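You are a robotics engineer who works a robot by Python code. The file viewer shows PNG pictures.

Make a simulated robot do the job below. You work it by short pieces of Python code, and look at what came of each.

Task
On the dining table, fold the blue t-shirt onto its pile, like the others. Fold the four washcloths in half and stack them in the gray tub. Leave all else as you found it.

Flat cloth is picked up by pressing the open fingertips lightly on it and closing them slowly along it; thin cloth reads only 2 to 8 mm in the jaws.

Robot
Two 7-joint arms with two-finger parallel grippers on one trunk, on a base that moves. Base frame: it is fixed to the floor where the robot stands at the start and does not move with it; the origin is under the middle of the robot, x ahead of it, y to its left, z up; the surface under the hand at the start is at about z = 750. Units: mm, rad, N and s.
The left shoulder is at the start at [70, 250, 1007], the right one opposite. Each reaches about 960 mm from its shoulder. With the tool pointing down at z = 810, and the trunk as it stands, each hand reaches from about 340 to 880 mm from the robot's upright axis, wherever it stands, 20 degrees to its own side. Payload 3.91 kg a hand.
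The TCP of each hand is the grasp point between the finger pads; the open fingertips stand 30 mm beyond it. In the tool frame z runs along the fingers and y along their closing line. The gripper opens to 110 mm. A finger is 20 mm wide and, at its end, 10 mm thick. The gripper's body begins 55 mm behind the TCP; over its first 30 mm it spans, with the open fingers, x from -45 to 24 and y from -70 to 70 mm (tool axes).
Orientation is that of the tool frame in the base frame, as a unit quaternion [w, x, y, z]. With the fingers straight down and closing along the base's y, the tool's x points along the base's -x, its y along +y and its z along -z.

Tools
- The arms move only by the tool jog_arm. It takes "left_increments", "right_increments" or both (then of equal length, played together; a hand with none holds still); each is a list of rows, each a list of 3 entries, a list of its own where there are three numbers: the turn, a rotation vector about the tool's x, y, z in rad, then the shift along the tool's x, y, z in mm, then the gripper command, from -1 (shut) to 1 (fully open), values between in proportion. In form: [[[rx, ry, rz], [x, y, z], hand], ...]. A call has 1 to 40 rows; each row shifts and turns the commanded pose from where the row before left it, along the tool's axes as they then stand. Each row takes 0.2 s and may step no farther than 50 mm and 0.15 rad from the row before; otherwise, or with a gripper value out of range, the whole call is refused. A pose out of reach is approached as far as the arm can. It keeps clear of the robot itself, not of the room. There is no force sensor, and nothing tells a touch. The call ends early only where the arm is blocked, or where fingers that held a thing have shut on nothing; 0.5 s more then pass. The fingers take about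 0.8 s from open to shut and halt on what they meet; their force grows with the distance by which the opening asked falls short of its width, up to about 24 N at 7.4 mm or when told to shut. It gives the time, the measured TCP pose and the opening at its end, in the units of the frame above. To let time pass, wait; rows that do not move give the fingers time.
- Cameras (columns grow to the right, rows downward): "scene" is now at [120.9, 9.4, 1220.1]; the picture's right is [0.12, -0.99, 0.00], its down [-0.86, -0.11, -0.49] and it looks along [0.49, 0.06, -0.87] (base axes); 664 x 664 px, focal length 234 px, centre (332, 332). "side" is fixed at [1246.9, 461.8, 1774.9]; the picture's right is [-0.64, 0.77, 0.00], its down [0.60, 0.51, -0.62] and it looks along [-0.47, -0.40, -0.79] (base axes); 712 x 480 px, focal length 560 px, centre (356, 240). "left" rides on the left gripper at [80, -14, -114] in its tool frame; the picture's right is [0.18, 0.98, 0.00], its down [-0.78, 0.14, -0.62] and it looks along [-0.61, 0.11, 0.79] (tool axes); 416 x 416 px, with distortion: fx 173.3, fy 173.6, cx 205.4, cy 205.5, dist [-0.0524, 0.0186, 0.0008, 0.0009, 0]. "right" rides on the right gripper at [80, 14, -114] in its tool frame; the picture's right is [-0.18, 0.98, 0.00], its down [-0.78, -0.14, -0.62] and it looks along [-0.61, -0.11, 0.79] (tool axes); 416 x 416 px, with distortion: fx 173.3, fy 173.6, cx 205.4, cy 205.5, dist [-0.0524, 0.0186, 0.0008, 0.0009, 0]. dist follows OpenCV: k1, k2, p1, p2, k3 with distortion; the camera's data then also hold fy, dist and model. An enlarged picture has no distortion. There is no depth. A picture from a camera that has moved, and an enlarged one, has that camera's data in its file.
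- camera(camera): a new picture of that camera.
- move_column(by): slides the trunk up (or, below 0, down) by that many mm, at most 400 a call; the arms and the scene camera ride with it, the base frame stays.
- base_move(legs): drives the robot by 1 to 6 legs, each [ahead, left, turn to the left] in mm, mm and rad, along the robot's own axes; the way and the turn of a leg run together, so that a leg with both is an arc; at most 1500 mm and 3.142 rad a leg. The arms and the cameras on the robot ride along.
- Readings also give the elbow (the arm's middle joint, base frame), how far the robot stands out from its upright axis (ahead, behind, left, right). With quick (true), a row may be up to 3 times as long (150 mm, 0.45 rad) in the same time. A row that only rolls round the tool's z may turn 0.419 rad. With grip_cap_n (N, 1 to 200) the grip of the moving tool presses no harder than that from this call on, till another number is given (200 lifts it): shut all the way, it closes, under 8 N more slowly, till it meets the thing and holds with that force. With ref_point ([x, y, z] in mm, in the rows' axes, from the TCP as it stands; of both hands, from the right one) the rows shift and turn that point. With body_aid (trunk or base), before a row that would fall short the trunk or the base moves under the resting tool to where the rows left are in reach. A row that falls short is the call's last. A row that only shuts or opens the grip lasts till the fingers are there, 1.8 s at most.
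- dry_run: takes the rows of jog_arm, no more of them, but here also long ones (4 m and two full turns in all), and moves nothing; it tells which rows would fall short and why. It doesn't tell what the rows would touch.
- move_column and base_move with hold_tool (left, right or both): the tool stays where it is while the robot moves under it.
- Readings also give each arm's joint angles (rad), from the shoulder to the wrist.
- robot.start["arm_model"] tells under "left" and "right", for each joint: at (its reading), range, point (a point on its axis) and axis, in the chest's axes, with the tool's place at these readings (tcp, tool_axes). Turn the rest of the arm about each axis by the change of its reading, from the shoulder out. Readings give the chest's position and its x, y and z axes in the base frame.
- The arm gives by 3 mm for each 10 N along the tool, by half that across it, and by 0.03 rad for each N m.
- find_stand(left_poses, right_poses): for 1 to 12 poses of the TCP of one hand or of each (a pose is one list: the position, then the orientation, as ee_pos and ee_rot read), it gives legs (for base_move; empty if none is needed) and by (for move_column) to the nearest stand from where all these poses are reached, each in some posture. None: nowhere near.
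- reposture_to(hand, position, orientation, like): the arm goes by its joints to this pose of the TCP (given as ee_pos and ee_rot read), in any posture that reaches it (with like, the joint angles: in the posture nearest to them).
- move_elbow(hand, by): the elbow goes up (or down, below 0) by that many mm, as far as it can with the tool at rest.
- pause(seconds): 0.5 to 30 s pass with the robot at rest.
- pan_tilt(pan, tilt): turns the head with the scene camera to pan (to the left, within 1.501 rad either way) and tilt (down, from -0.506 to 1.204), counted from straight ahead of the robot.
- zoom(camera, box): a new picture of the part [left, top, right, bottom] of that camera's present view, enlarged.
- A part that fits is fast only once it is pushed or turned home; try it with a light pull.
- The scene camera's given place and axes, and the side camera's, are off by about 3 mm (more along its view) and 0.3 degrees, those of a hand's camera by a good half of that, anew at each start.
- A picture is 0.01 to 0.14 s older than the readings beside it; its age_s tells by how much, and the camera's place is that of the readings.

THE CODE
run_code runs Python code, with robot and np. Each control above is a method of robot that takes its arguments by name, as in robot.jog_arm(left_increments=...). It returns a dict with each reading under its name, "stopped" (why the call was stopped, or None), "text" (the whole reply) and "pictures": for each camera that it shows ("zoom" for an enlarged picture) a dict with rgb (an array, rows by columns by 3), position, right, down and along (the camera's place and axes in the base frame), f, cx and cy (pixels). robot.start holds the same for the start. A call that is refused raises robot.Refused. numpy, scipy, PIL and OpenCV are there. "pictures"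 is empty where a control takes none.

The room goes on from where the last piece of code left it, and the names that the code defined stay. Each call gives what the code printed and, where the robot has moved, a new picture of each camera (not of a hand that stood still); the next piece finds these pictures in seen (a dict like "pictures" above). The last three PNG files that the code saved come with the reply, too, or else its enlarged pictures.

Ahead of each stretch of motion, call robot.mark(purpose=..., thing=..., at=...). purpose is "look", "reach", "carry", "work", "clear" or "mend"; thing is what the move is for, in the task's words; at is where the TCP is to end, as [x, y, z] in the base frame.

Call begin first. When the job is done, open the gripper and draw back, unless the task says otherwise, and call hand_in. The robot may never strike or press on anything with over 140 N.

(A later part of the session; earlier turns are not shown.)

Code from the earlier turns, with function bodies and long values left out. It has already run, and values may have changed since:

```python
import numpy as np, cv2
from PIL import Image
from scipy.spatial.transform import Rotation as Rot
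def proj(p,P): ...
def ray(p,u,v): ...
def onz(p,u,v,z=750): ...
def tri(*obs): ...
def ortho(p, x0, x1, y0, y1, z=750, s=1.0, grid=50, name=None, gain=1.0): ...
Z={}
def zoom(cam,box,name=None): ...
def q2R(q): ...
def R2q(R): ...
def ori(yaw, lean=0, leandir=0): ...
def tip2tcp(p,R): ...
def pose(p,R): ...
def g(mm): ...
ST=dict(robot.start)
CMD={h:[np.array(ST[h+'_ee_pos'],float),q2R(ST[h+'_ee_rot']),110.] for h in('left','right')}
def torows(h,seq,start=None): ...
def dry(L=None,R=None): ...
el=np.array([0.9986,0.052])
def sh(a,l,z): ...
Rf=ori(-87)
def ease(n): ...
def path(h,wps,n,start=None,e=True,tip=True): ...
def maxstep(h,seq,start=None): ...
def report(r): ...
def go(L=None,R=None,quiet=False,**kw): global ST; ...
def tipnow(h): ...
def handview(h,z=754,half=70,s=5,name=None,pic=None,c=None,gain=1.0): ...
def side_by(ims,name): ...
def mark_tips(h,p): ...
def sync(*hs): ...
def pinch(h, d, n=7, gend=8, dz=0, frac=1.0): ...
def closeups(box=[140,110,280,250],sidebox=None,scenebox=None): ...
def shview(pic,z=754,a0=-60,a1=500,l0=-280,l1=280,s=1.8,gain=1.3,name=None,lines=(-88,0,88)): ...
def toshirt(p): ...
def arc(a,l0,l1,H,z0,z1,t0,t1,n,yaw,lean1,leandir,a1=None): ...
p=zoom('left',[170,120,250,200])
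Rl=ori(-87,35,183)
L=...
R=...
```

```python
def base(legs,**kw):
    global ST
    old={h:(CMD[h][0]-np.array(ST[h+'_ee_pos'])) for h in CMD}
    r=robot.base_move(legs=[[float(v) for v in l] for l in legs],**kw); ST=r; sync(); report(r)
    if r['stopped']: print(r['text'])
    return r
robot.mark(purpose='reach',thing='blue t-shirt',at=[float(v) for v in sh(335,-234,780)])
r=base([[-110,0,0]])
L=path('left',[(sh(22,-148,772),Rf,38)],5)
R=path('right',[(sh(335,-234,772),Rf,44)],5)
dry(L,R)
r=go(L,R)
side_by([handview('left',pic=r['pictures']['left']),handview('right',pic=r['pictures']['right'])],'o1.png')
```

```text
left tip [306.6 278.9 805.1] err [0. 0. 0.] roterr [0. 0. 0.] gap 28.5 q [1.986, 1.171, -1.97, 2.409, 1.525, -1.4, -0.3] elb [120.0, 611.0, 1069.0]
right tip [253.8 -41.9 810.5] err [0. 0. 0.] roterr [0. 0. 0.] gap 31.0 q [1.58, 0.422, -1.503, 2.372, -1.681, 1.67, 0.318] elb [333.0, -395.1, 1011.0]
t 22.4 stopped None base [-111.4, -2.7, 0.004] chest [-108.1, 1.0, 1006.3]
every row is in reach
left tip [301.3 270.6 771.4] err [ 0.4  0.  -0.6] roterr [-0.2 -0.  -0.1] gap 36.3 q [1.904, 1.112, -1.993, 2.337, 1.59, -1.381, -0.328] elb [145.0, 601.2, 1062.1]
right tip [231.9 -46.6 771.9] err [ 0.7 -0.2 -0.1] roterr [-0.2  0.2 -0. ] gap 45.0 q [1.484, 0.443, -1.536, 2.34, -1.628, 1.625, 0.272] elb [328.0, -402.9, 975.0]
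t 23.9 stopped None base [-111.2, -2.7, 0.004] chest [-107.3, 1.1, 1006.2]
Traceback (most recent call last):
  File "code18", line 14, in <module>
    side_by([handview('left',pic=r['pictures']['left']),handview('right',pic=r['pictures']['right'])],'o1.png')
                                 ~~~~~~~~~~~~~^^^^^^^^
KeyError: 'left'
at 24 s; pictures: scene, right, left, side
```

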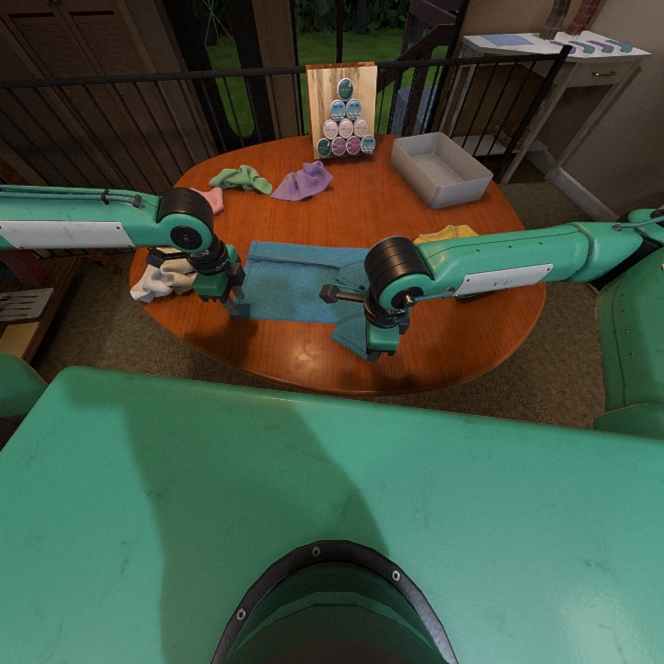

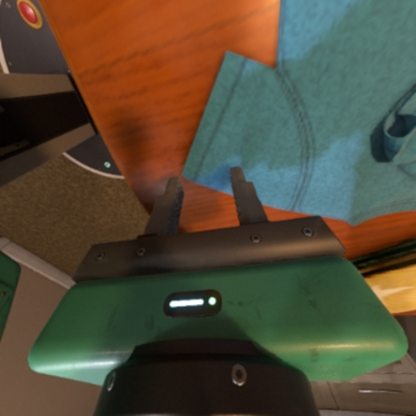

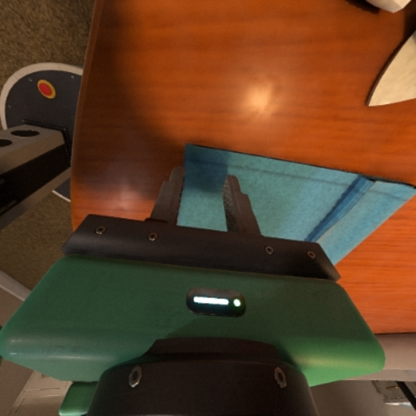

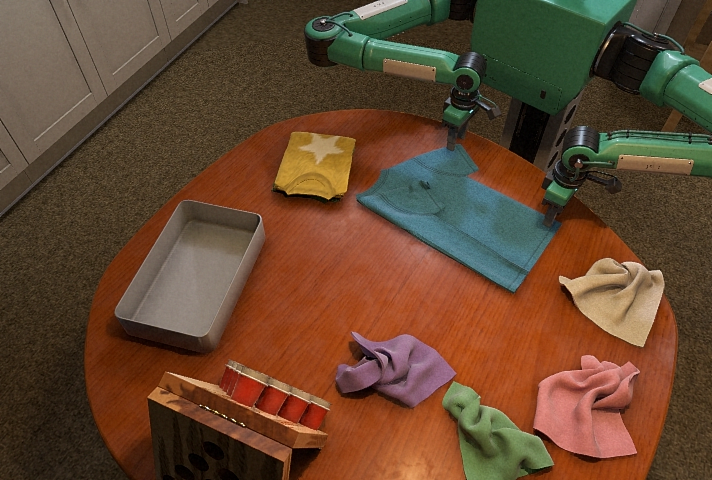

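```python
def cam(c): return robot.camera(camera=c)['pictures'][c]
side_by([handview('left',z=752),handview('right',z=752)],'o1.png')
```

```text
at 24 s; pictures: o1.png
```

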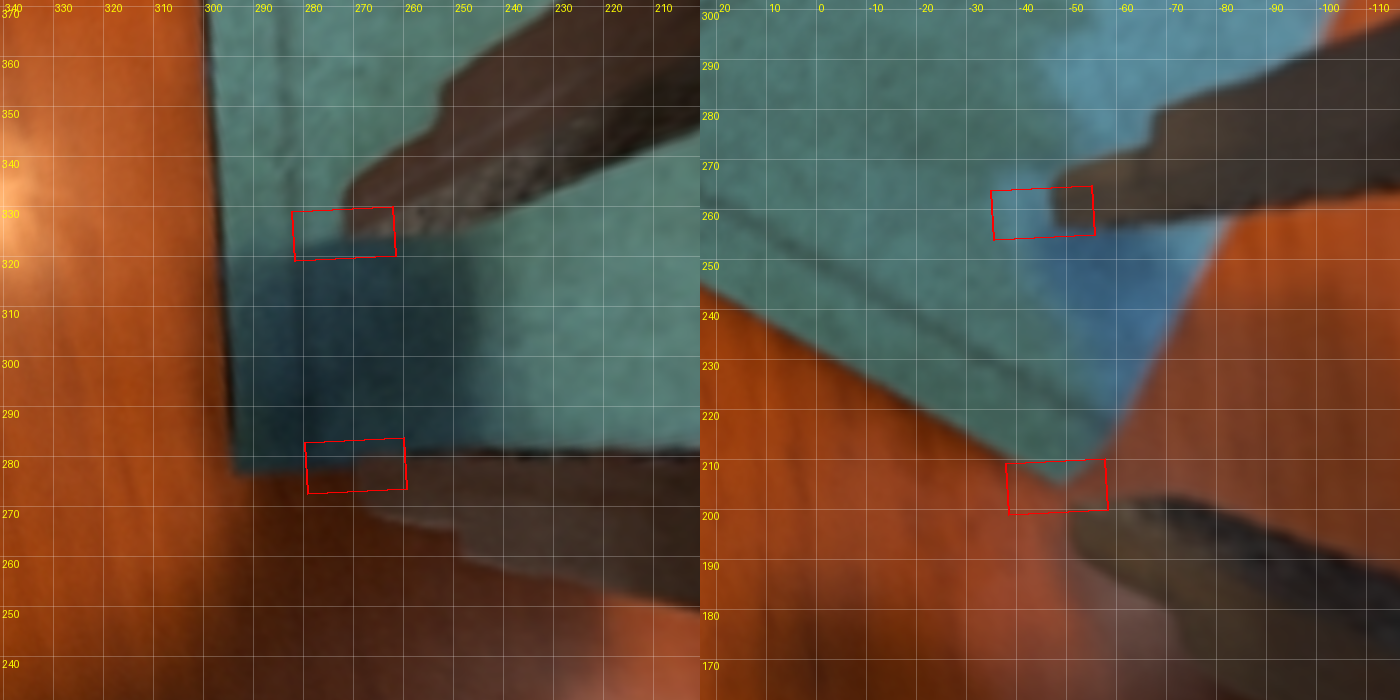

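```python
sync()
r=go(path('left',[([295,274.5,748.7],Rf,37)],4),path('right',[([228.5,-47.5,748.4],Rf,44)],4))
robot.mark(purpose='work',thing='blue t-shirt',at=[248,-46,779])
r=go(pinch('left',el,n=6,gend=5),pinch('right',el,n=6,gend=5))
closeups(sidebox=[400,120,600,260])
print(toshirt(tipnow('left')[0]),toshirt(tipnow('right')[0]))
shview(zoom('side',[330,120,570,310]),z=754,name='o3.png',gain=1.5)
```

```text
left tip [295.7 274.  751. ] err [ 0.6 -0.5  2.3] roterr [-0.1 -0.2 -0.2] gap 36.6 q [1.861, 1.126, -2.014, 2.349, 1.525, -1.351, -0.319] elb [143.0, 602.8, 1052.1]
right tip [229.3 -47.  750.5] err [0.5 0.3 2.1] roterr [ 0.4 -0.6 -0. ] gap 43.1 q [1.445, 0.449, -1.576, 2.353, -1.709, 1.602, 0.278] elb [326.1, -406.1, 960.0]
t 25.3 stopped None base [-111.2, -2.7, 0.004] chest [-107.8, 0.9, 1006.4]
left tip [311.4 274.8 751.1] err [ 0.2 -0.4  2.4] roterr [-0.2 -0.3  0.2] gap 5.6 q [1.878, 1.103, -2.032, 2.304, 1.543, -1.337, -0.34] elb [150.0, 599.0, 1057.1]
right tip [246.7 -45.7 750.7] err [-1.5  0.5  2.3] roterr [ 0.6 -0.4  0.2] gap 5.0 q [1.449, 0.463, -1.569, 2.307, -1.698, 1.597, 0.216] elb [324.1, -410.1, 961.3]
t 32.0 stopped None base [-111.2, -2.7, 0.004] chest [-108.0, 0.7, 1006.1]
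[  18.4 -137.4] [ 335.1 -218.6]
at 32 s; pictures: scene, right, left, side, o1.png, o2.png, o3.png
```

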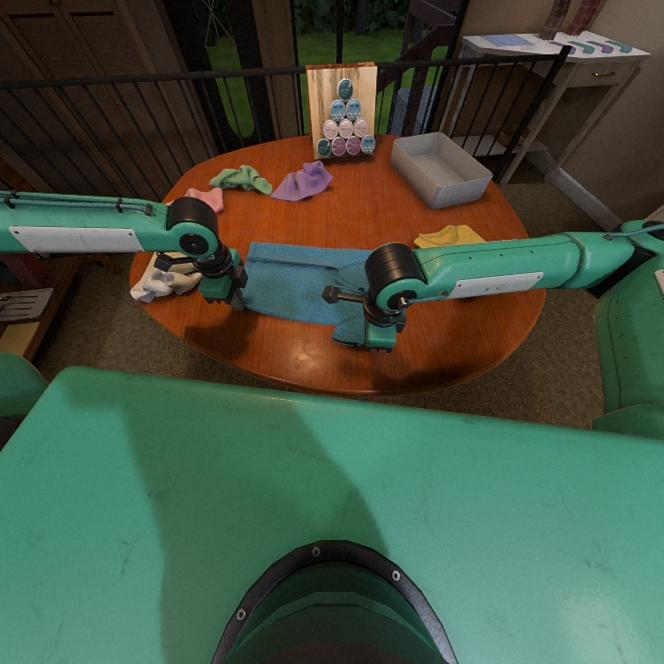

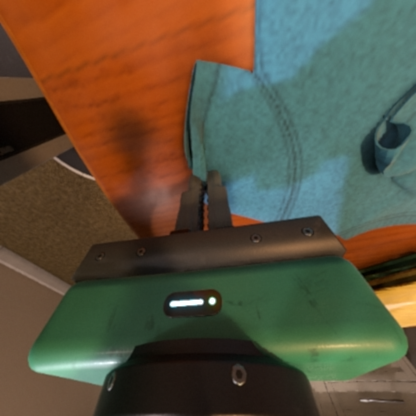

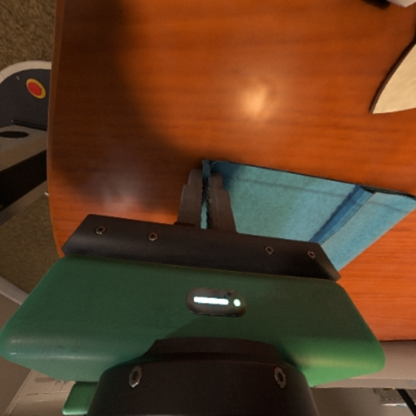

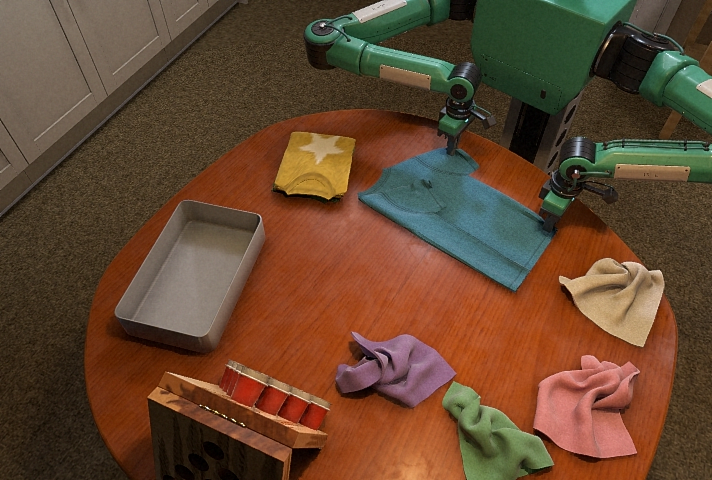

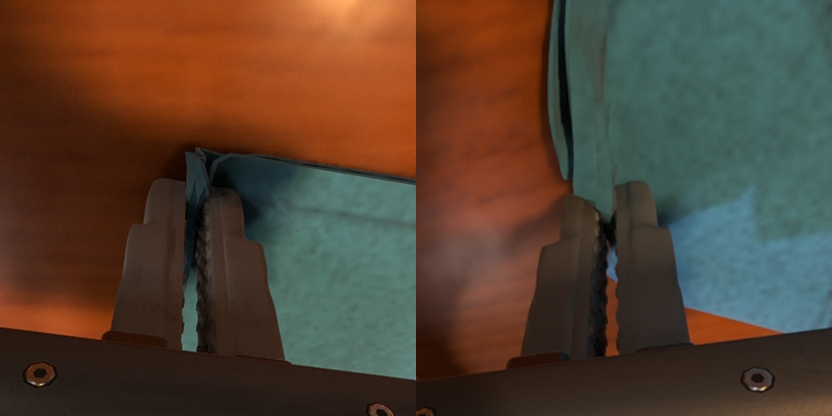

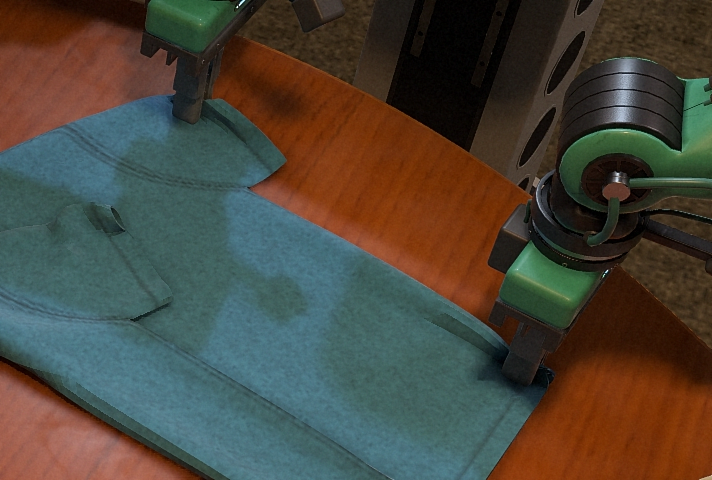

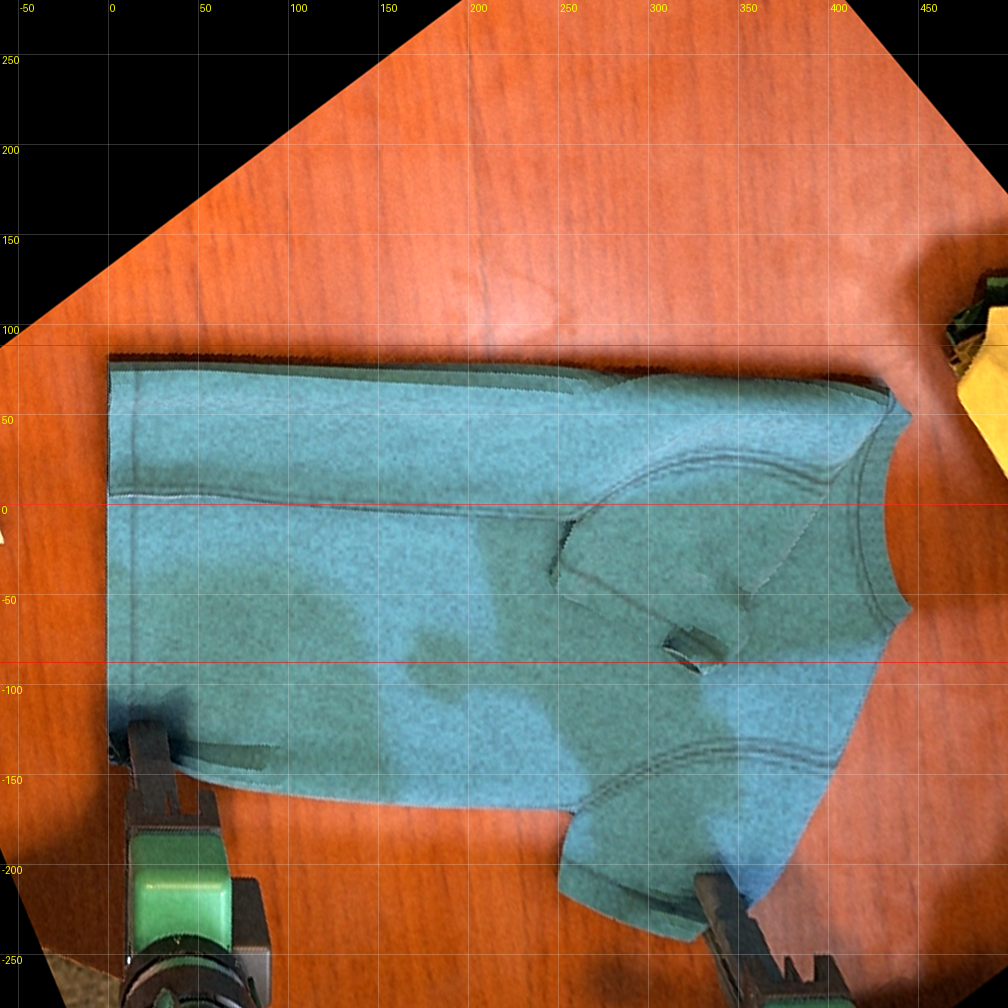

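```python
aL=(18.5,-137,-50,38,751,764);aR=(335,-218,16,88,751,771)
L=arc(*aL,0,1,19,-87,32,3);R=arc(*aR,0,1,19,-87,32,3)
print(maxstep('left',L),maxstep('right',R));dry(L,R)
robot.mark(purpose='work',thing='blue t-shirt',at=[float(v) for v in R[-1][0]])
r=go(L,R)
closeups(box=[100,60,320,280],scenebox=[210,200,440,380])
shview(Z['s'],z=757,l0=-200,l1=200,name='o2.png',gain=1.5)
```

```text
(np.float64(8.9600729850919), np.float64(0.03380427182810083)) (np.float64(20.376652736934982), np.float64(0.03380427182810083))
every row is in reach
left tip [399.2 279.2 763.9] err [ 0.5 -0.  -0. ] roterr [ 0.1 -0.1  0.3] gap 3.7 q [1.763, 0.803, -1.983, 1.641, 2.096, -1.67, -0.757] elb [246.9, 524.9, 1053.9]
right tip [480.9 -32.7 771.6] err [-0.2  0.5  0.7] roterr [ 0.3 -0.2  0.1] gap 3.7 q [1.55, 0.204, -1.66, 1.133, -1.121, 1.824, -0.661] elb [354.9, -311.0, 996.1]
t 36.3 stopped None base [-111.2, -2.7, 0.004] chest [-105.8, 1.1, 1005.4]
at 36 s; pictures: scene, right, left, side, o1.png, o3.png, o2.png
```

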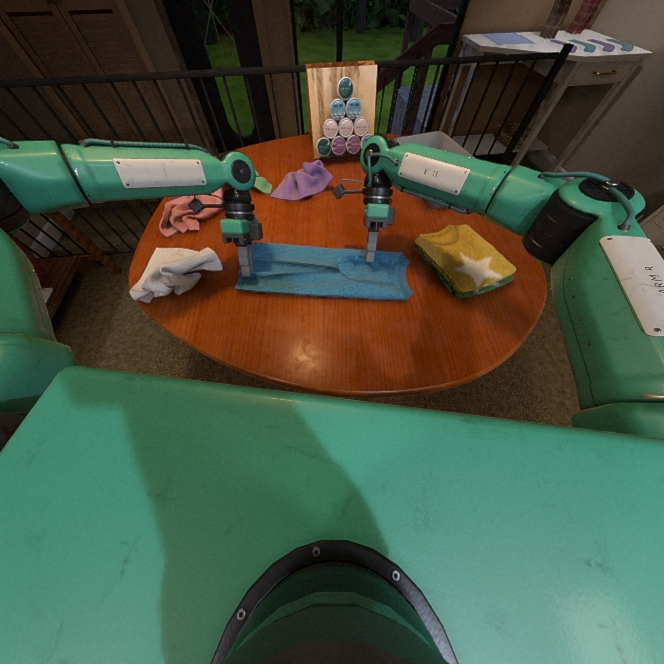

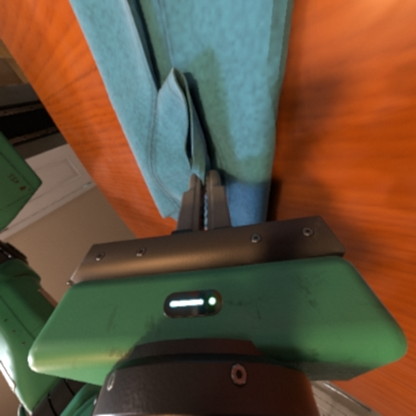

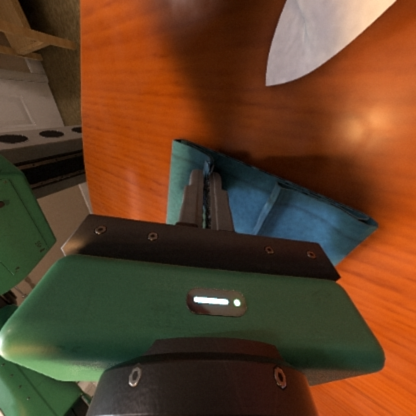

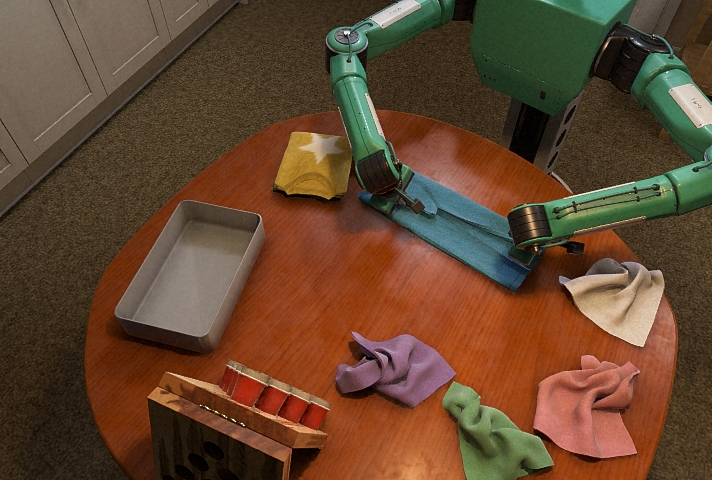

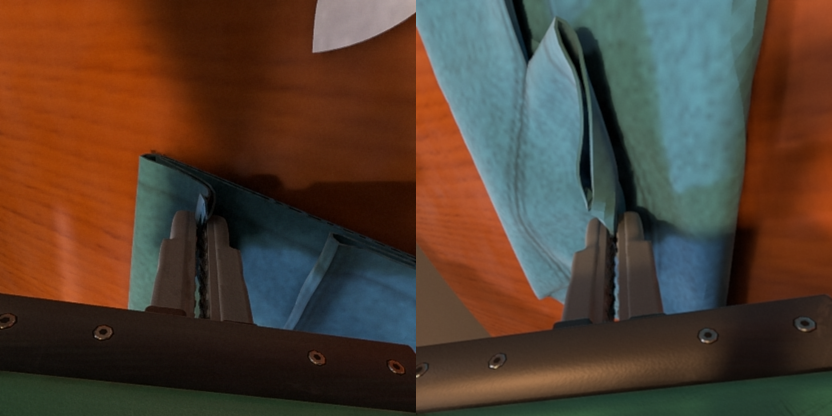

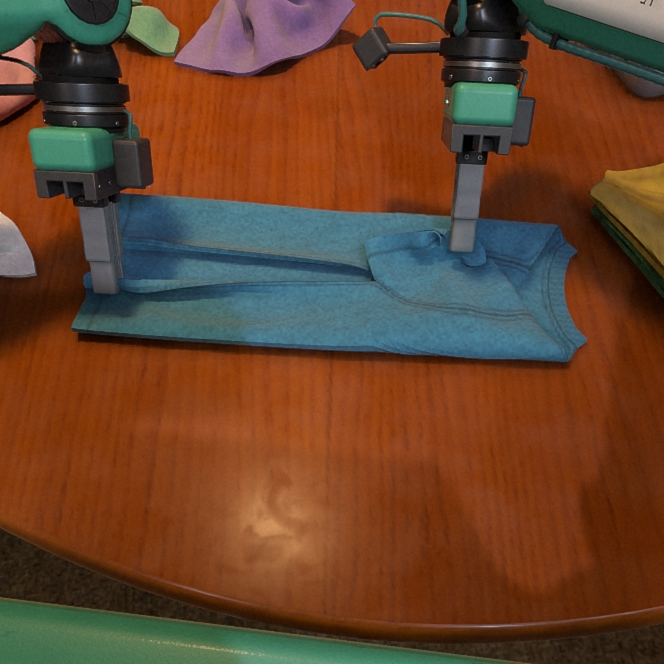

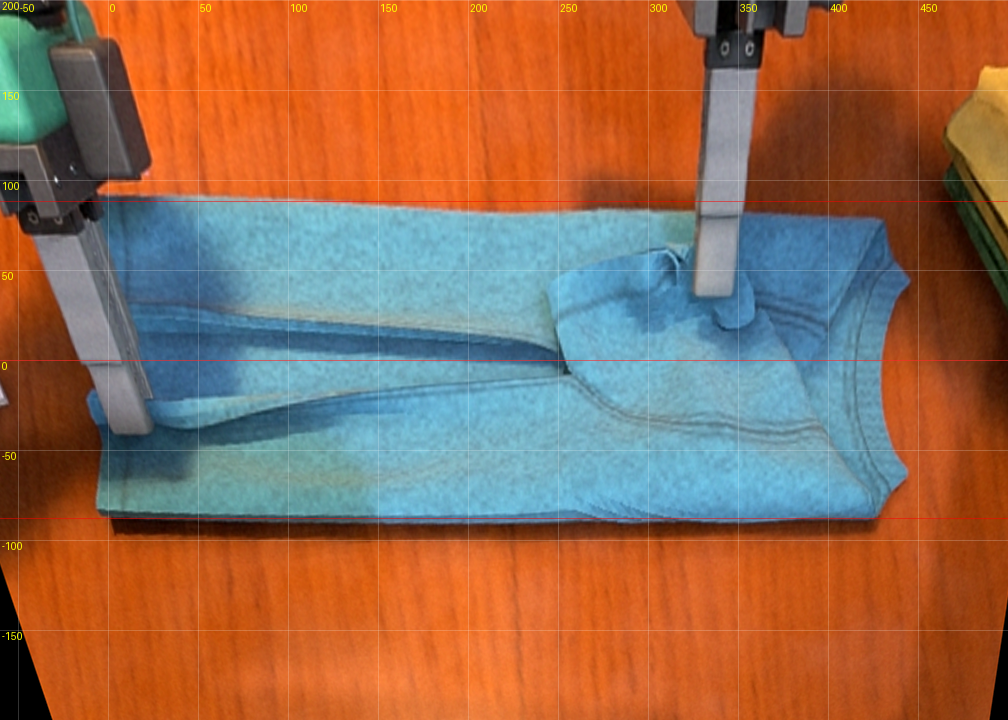

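```python
robot.mark(purpose='clear',thing='blue t-shirt',at=[float(v) for v in tip2tcp(sh(300,80,815),ori(-87,8,3))])
L=path('left',[(sh(18.5,-49,766),ori(-87,28,3),0,2),(sh(18.5,-46,767),ori(-87,22,3),22,5),(sh(18.5,-6,768),ori(-87,12,3),24,9),(sh(15,0,810),ori(-87,5,3),30,12)],12,e=False)
R=path('right',[(sh(335,24,772),ori(-87,28,3),0,2),(sh(335,28,773),ori(-87,22,3),22,5),(sh(335,72,773),ori(-87,12,3),24,9),(sh(320,82,815),ori(-87,5,3),30,12)],12,e=False)
dry(L,R)
r=go(L,R)
Z['s']=zoom('scene',[210,200,440,380]);Z['d']=zoom('side',[330,150,570,310])
shview(Z['s'],z=757,l0=-160,l1=160,name='o1.png',gain=1.5);shview(Z['d'],z=757,l0=-160,l1=160,name='o2.png',gain=1.5)
```

```text
every row is in reach
left tip [449.8 285.4 810.6] err [ 1.4 -0.1  0.6] roterr [ 0.3  0.  -0. ] gap 30.4 q [1.909, 0.894, -1.951, 1.813, 1.812, -1.468, -0.66] elb [211.9, 550.1, 1086.8]
right tip [545.7 -15.4 816. ] err [-0.5 -0.6  1. ] roterr [ 0.3 -0.1 -0. ] gap 30.4 q [1.676, 0.232, -1.656, 1.264, -1.384, 1.585, -0.597] elb [351.9, -323.0, 1046.0]
t 39.1 stopped None base [-111.2, -2.7, 0.004] chest [-106.2, 1.2, 1006.2]
at 39 s; pictures: scene, right, left, side, o1.png, o2.png
```

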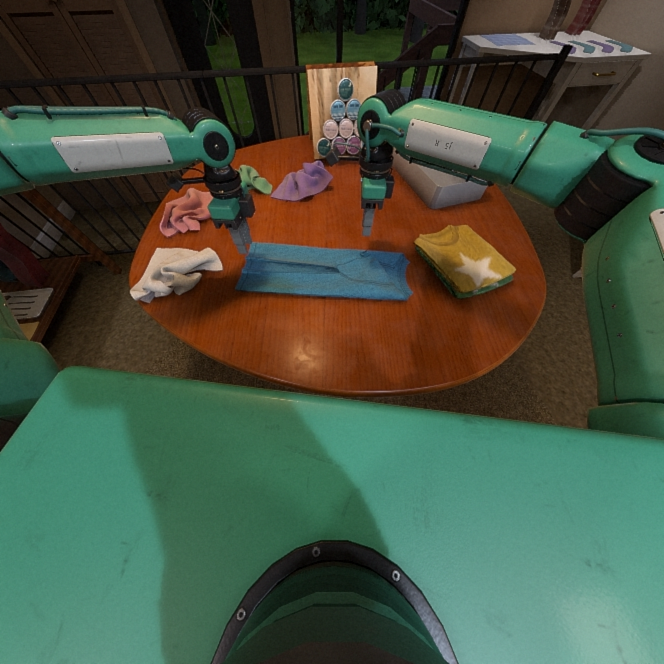

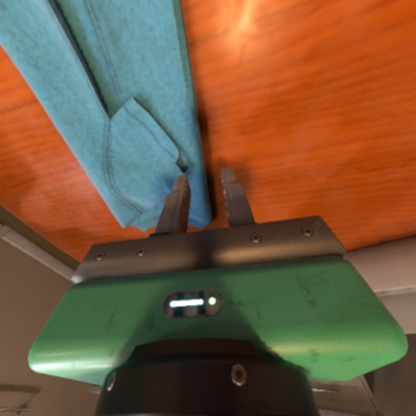

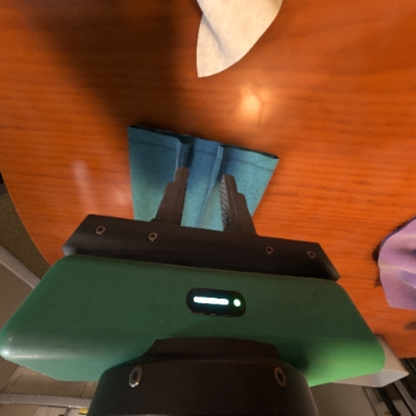

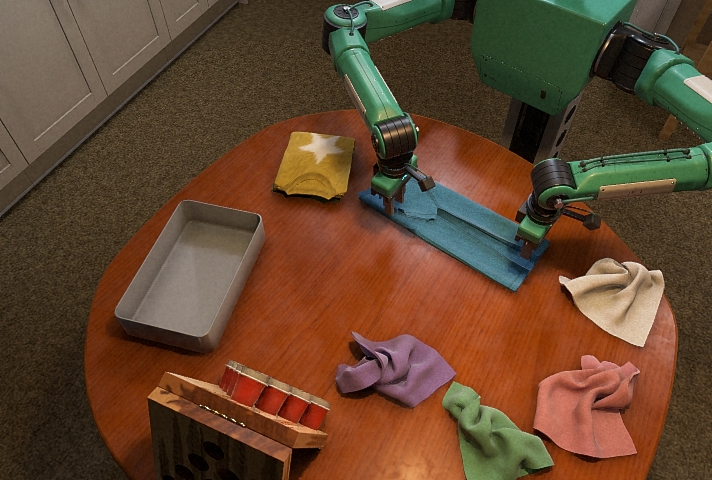

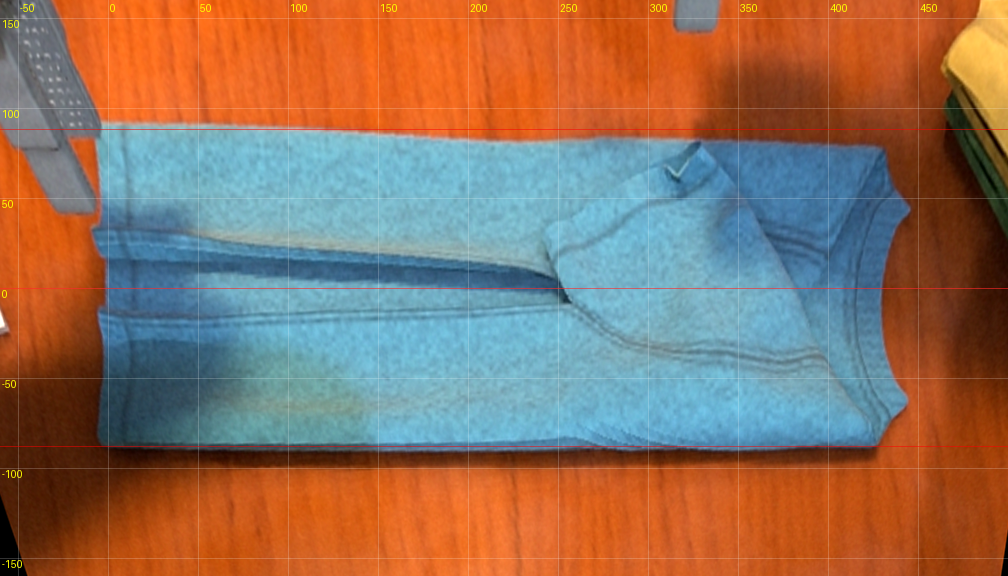

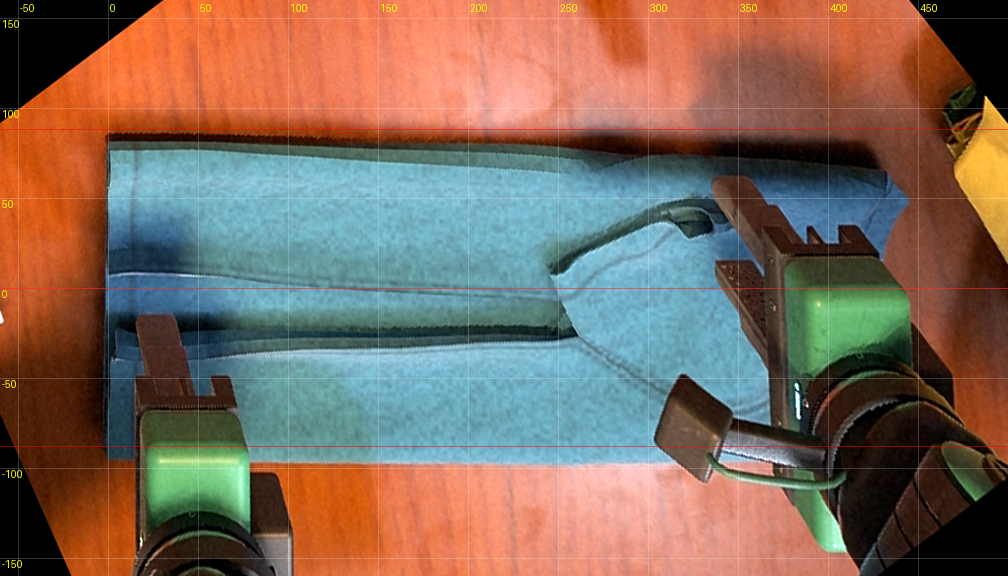

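```python
def bpose(): return np.array(ST['robot x, y, heading'],float)
def emu(b,seq):
    c=bpose(); dR=Rot.from_euler('z',c[2]-b[2])
    return [(dR.apply(np.asarray(P)-[b[0],b[1],0])+[c[0],c[1],0],dR*Q,G) for P,Q,G in seq]
def dryat(b,L=None,R=None): return dry(emu(b,L) if L else None,emu(b,R) if R else None)
def W(tip,R,G=0): return (tip2tcp(tip,R),R,G)
def ori2(yaw,fwd,side):
    # yaw of the hand; wrist leans 'fwd' deg along direction yaw+90 (tool y) and 'side' deg along tool x (camera side)
    return ori(yaw)*Rot.from_euler('y',-side,degrees=True)*Rot.from_euler('x',fwd,degrees=True)
for Rr in (ori2(3,20,0),ori2(3,0,15),ori2(-177,20,0),ori2(-177,0,15)): print((-Rr.apply([0,0,1])).round(2))
PU=np.array([np.cos(np.radians(31.5)),np.sin(np.radians(31.5))]);PV=np.array([-PU[1],PU[0]]);PF=np.array([448.,-322])
def pl(u,v,z): return np.r_[PF+u*PU+v*PV,z]
def seqs(sl=15,sr=10):
    L=[W(sh(18,-66,790),ori2(3,0,sl)),W(sh(18,-66,750),ori2(3,0,sl)),W(sh(100,-66,900),ori2(3,-5,sl)),W(sh(300,-66,900),ori2(3,-15,sl)),W(sh(405,-66,775),ori2(3,-25,sl)),W(sh(410,-70,750),ori2(3,0,sl)),W(sh(330,-70,1000),ori2(3,0,sl)),W(pl(0,62,1010),ori2(-58,0,sl)),W(pl(110,62,940),ori2(-58,15,sl)),W(pl(185,62,805),ori2(-58,30,sl))]
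    R=[W(sh(18,60,790),ori2(-177,0,sr)),W(sh(18,60,750),ori2(-177,0,sr)),W(sh(100,60,900),ori2(-177,5,sr)),W(sh(300,58,900),ori2(-177,15,sr)),W(sh(405,56,775),ori2(-177,25,sr)),W(sh(410,54,750),ori2(-177,0,sr)),W(sh(330,54,1000),ori2(-177,0,sr)),W(pl(0,-62,1010),ori2(-238,0,sr)),W(pl(110,-62,940),ori2(-238,-15,sr)),W(pl(185,-62,805),ori2(-238,-30,sr))]
    return L,R
for b in [(0,0,0),(0,0,0.3),(0,-60,0.3),(0,-60,0.55)]:
    print(b); dryat(b,*seqs())
```

```text
[-0.02  0.34  0.94]
[-0.26 -0.01  0.97]
[ 0.02 -0.34  0.94]
[0.26 0.01 0.97]
(0, 0, 0)
left hand would fall short: row 1, 2, 3 (row 1: joint 4 at its end (1 is at the shoulder); short by 18.0 mm and 0.14 rad; the last pose is in reach with the trunk moved by 250.0 mm; with body_aid the robot looks for a place from which the rows are in reach)
right hand would fall short: row 1, 2 (row 1: joint 2 at its end (1 is at the shoulder); short by 7.0 mm and 0.017 rad; another posture of the arm reaches the last pose; with body_aid the robot looks for a place from which the rows are in reach)
(0, 0, 0.3)
left hand would fall short: row 5, 6, 8, 9 (row 5: joint 2, 6 at its end (1 is at the shoulder); short by 38.0 mm and 0.035 rad; the last pose is in reach with the trunk moved by 50.0 mm; with body_aid the robot looks for a place from which the rows are in reach)
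right hand would fall short: row 8, 9 (row 8: joint 1, 6 at its end (1 is at the shoulder); short by 49.0 mm and 0.157 rad; another posture of the arm reaches the last pose; with body_aid the robot looks for a place from which the rows are in reach)
(0, -60, 0.3)
left hand would fall short: row 8 (row 8: the arm would meet the robot's body; short by 4.0 mm and 0.017 rad; the last pose is in reach with the trunk moved by 50.0 mm; with body_aid the robot looks for a place from which the rows are in reach)
(0, -60, 0.55)
left hand would fall short: row 5, 6, 8, 9, 10 (row 5: joint 2 at its end (1 is at the shoulder); short by 73.0 mm and 0.07 rad; no clear posture reaches the last pose from here; it does with the base 0.0 mm ahead and -100.0 to the left and the trunk moved by 150.0; it does with the tool turned by [-0.454, 0.052, 0.262] rad about the base axes; with body_aid the robot looks for a place from which the rows are in reach)
right hand would fall short: row 8, 9, 10 (row 8: joint 6 at its end (1 is at the shoulder); short by 140.0 mm and 0.419 rad; another posture of the arm reaches the last pose; with body_aid the robot looks for a place from which the rows are in reach)
at 39 s; pictures: scene, side
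```

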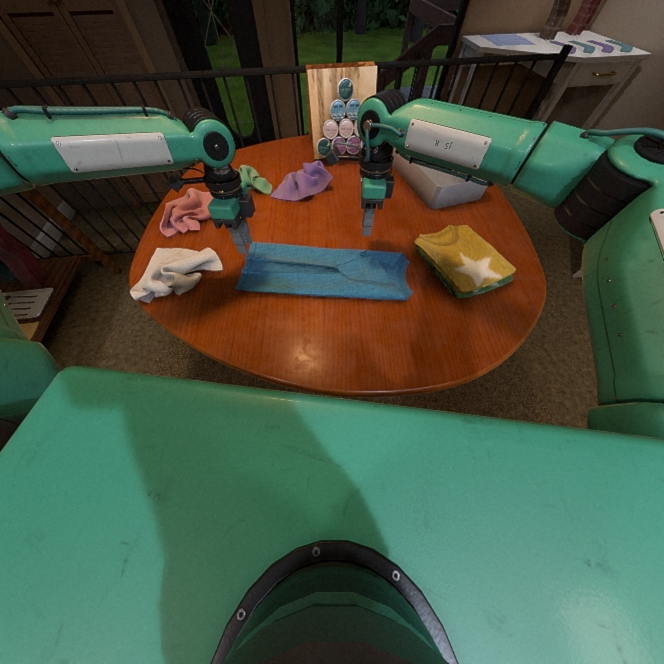

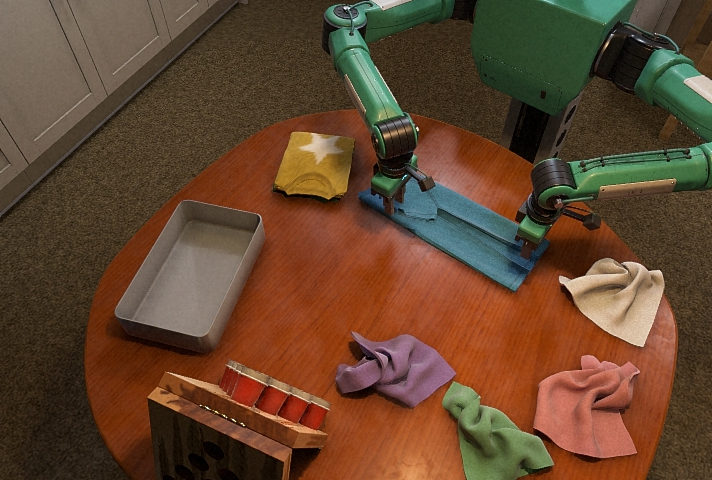

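```python
def emu(b,seq):
    c=bpose(); dR=Rot.from_euler('z',c[2]-b[2]); dz=b[3] if len(b)>3 else 0
    return [(dR.apply(np.asarray(P)-[b[0],b[1],dz])+[c[0],c[1],0],dR*Q,G) for P,Q,G in seq]
for b in [(0,-60,0.3,100),(0,-60,0.2,100),(-20,-60,0.25,100),(-20,-40,0.2,130),(-10,-40,0.2,80)]:
    print(b); dryat(b,*seqs())
```

```text
(0, -60, 0.3, 100)
every row is in reach
(0, -60, 0.2, 100)
every row is in reach
(-20, -60, 0.25, 100)
every row is in reach
(-20, -40, 0.2, 130)
every row is in reach
(-10, -40, 0.2, 80)
every row is in reach
at 39 s; pictures: scene, side
```

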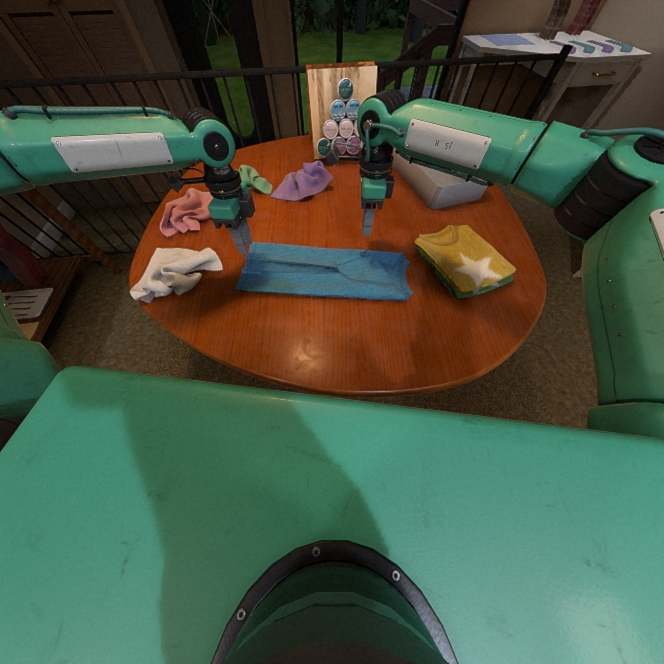

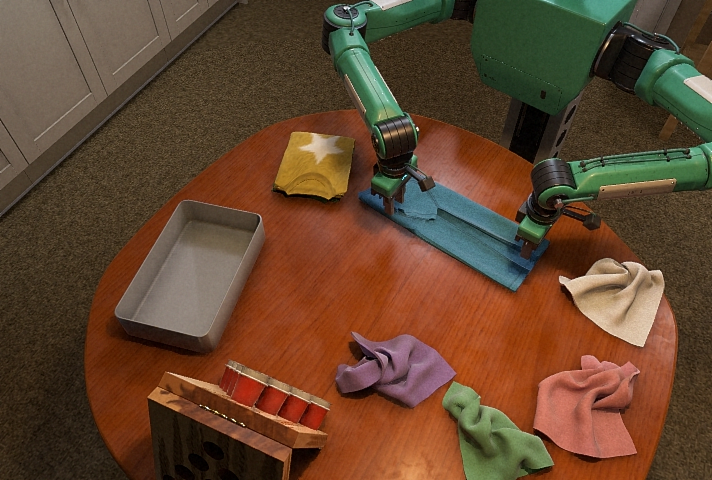

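```python
def column(by,**kw):
    global ST
    r=robot.move_column(by=by,**kw); ST=r; sync(); report(r); return r
def leg_to(b,c=None):
    c=bpose() if c is None else np.asarray(c,float); th=b[2]-c[2]; d=np.array(b[:2])-c[:2]
    a=-(c[2]+th/2); k=1/np.sinc(th/2/np.pi)
    return [k*(np.cos(a)*d[0]-np.sin(a)*d[1]),k*(np.sin(a)*d[0]+np.cos(a)*d[1]),th]
robot.mark(purpose='reach',thing='blue t-shirt',at=[float(v) for v in sh(18,60,780)])
column(100)
base([leg_to((-20,-50,0.22))])
RL=ori2(3,0,14);RR=ori2(-177,0,8)
L=path('left',[(sh(10,-80,830),ori2(-15,0,12),42),(sh(18,-66,780),RL,44)],15)
R=path('right',[(sh(60,70,835),ori2(-160,0,7),42),(sh(18,60,780),RR,44)],15)
print(maxstep('left',L),maxstep('right',R));dry(L,R)
```

```text
left tip [449.4 285.5 909. ] err [0. 0. 0.] roterr [0. 0. 0.] gap 30.4 q [1.906, 0.895, -1.948, 1.815, 1.81, -1.47, -0.658] elb [212.0, 551.0, 1186.1]
right tip [546.5 -14.8 915.2] err [0. 0. 0.] roterr [0. 0. 0.] gap 30.4 q [1.689, 0.23, -1.681, 1.264, -1.365, 1.569, -0.6] elb [351.1, -322.0, 1151.0]
t 40.9 stopped None base [-111.2, -2.7, 0.004] chest [-105.2, 1.3, 1105.9]
left tip [465.6 350.  910.2] err [0. 0. 0.] roterr [0. 0. 0.] gap 30.4 q [1.906, 0.897, -1.948, 1.817, 1.812, -1.47, -0.66] elb [177.2, 559.0, 1186.0]
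right tip [624.5  77.2 916.3] err [0. 0. 0.] roterr [0. 0. 0.] gap 30.4 q [1.691, 0.23, -1.679, 1.265, -1.365, 1.571, -0.599] elb [500.0, -265.0, 1150.8]
t 42.7 stopped None base [-17.9, -48.0, 0.21] chest [-15.2, -46.0, 1105.9]
(np.float64(16.5701111128947), np.float64(0.11549696121043158)) (np.float64(22.551437451522958), np.float64(0.15315638392544256))
every row is in reach
at 43 s; pictures: scene, right, left, side
```

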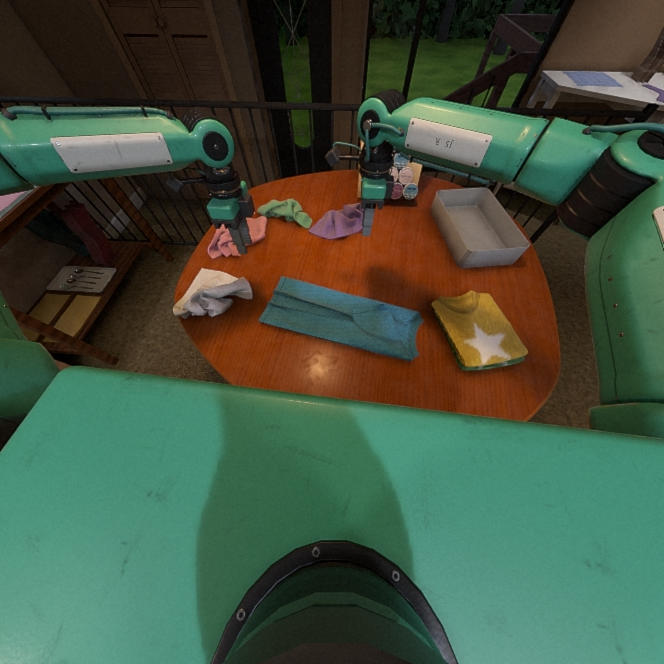

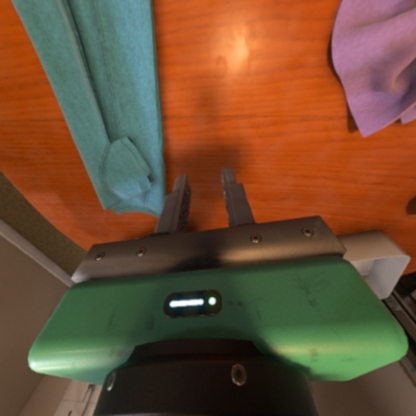

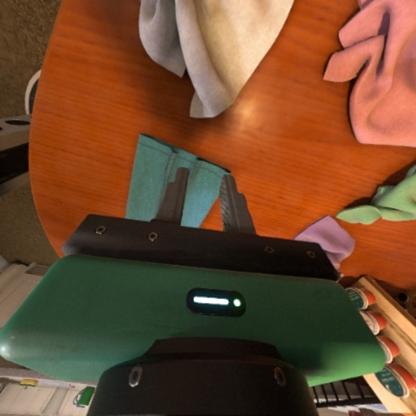

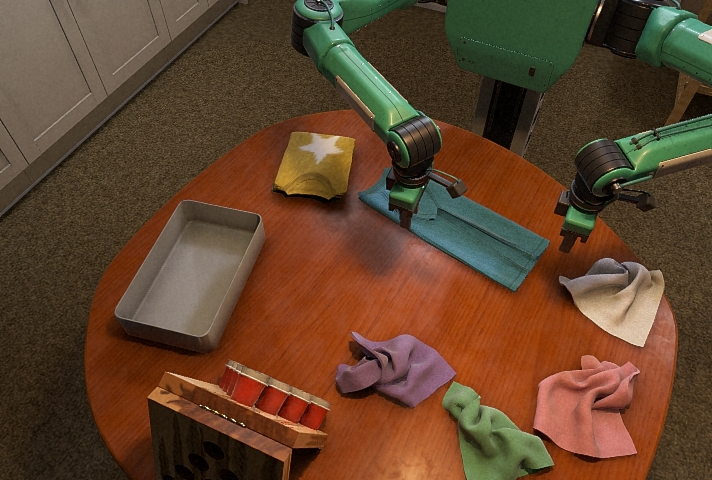

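```python
from scipy.spatial import cKDTree
def boxpts(x,y,z,st=10):
    return np.array(np.meshgrid(*[np.linspace(a,b,max(2,int((b-a)/st)+1)) for a,b in(x,y,z)])).reshape(3,-1).T
def handpts(h,G=40):
    s=-14 if h=='left' else 14
    P=[boxpts((-45,24),(-70,70),(-85,-55)),boxpts((-35,32),(-100,100),(-125,-80)),boxpts((-65,-30),(-22,22),(-130,-70)),boxpts((62,108),(s-22,s+22),(-145,-105)),boxpts((20,70),(-12,12),(-150,-125)),
       boxpts((-10,10),(G/2,G/2+12),(-55,30)),boxpts((-10,10),(-G/2-12,-G/2),(-55,30))]
    u=np.random.RandomState(0).randn(300,3);u/=np.linalg.norm(u,axis=1)[:,None];P.append(u*68+[0,0,-190])
    return np.vstack(P)
def clear(L,R):
    n=max(len(L),len(R));L=L+[L[-1]]*(n-len(L));R=R+[R[-1]]*(n-len(R))
    return [int(cKDTree(a[1].apply(handpts('left',a[2]))+a[0]).query(b[1].apply(handpts('right',b[2]))+b[0])[0].min()) for a,b in zip(L,R)]
L=path('left',[(sh(10,-72,820),ori2(-8,0,13),42),(sh(18,-66,778),RL,44)],17)
R=path('right',[(sh(50,75,830),ori2(-158,0,7),42),(sh(18,60,778),RR,44)],17)
print(clear(L,R),maxstep('right',R));dry(L,R)
r=go(L,R)
side_by([handview('left',z=756,pic=cam('left')),handview('right',z=756,pic=cam('right'))],'o1.png')
```

```text
[137, 135, 135, 125, 103, 84, 70, 63, 52, 40, 35, 44, 47, 48, 42, 39, 36] (np.float64(20.06953948929297), np.float64(0.1313281492344832))
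every row is in reach
left tip [382.7 278.9 777.7] err [ 0.2  0.  -0.3] roterr [-0.1  0.2 -0.1] gap 42.2 q [1.688, 0.981, -2.077, 2.29, 1.094, -1.138, 1.262] elb [157.9, 576.0, 1124.0]
right tip [507.8 285.3 777.1] err [-0.7 -0.  -0.9] roterr [-0.2 -0.1  0.3] gap 42.2 q [1.51, -0.3, -1.838, 0.852, -1.318, 1.384, 1.276] elb [439.9, -63.9, 1077.9]
t 46.6 stopped None base [-18.0, -48.0, 0.21] chest [-15.5, -45.2, 1105.9]
at 47 s; pictures: scene, right, left, side, o1.png
```

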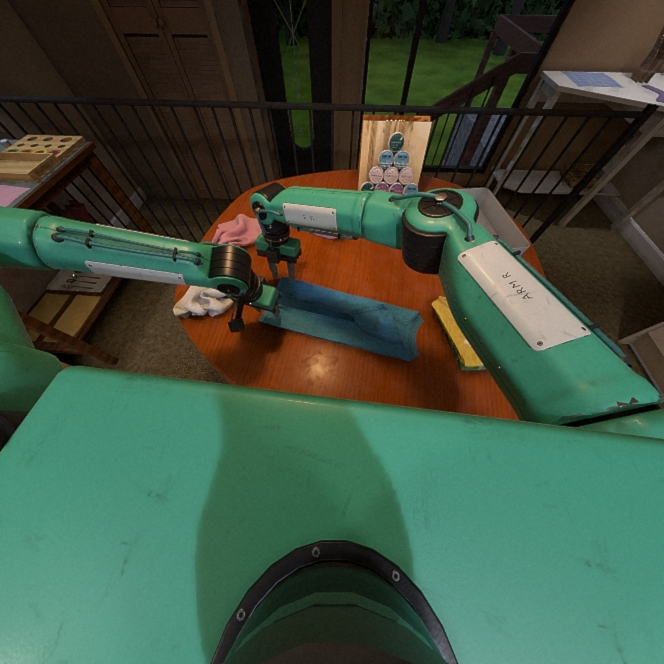

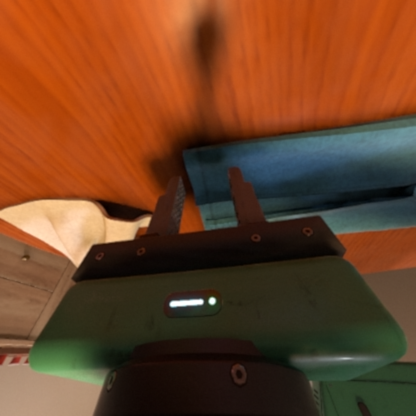

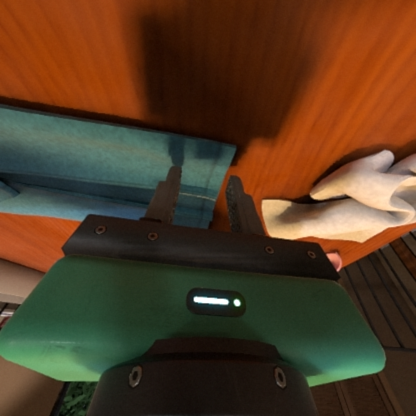

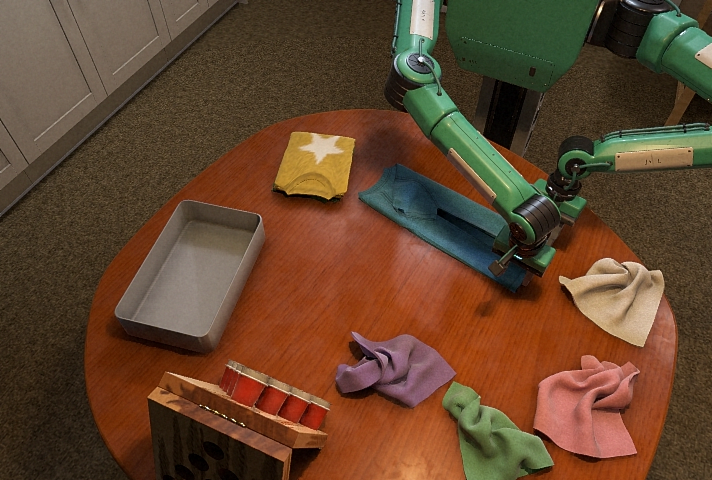

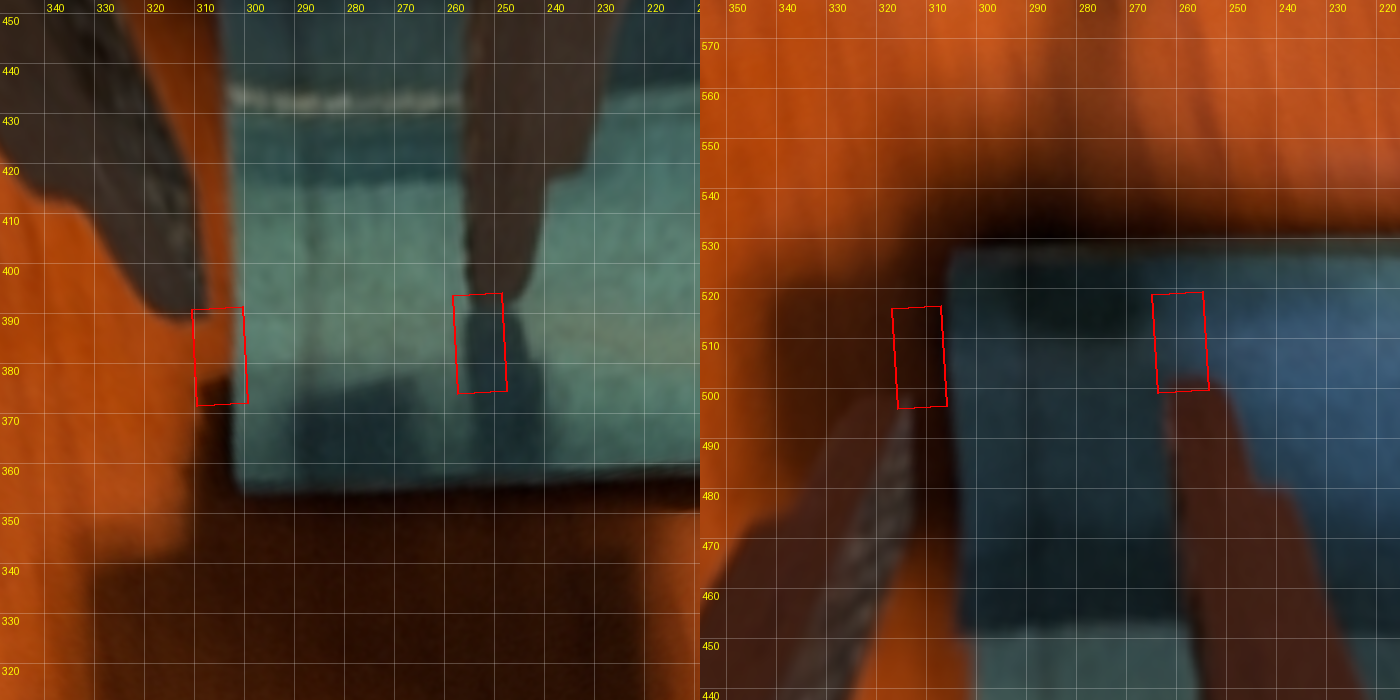

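```python
sync()
RL=ori2(3,2,12);RR=ori2(-177,-2,8)
r=go(path('left',[([379,279.5,750.6],RL,50)],5),path('right',[([507.5,283.5,750.0],RR,50)],5))
closeups()
```

```text
left tip [379.8 279.3 753.4] err [ 0.6 -0.2  2.8] roterr [-0.  -0.4 -0.1] gap 49.3 q [1.634, 0.99, -2.086, 2.255, 1.084, -1.08, 1.23] elb [155.0, 578.1, 1111.1]
right tip [507.3 284.1 752.4] err [-0.2  0.4  2.4] roterr [ 0.4 -0.  -0.3] gap 49.3 q [1.47, -0.328, -1.864, 0.794, -1.33, 1.384, 1.26] elb [432.0, -55.1, 1063.1]
t 48.1 stopped None base [-18.0, -48.0, 0.21] chest [-16.4, -45.7, 1106.3]
at 48 s; pictures: scene, right, left, side, o1.png
```

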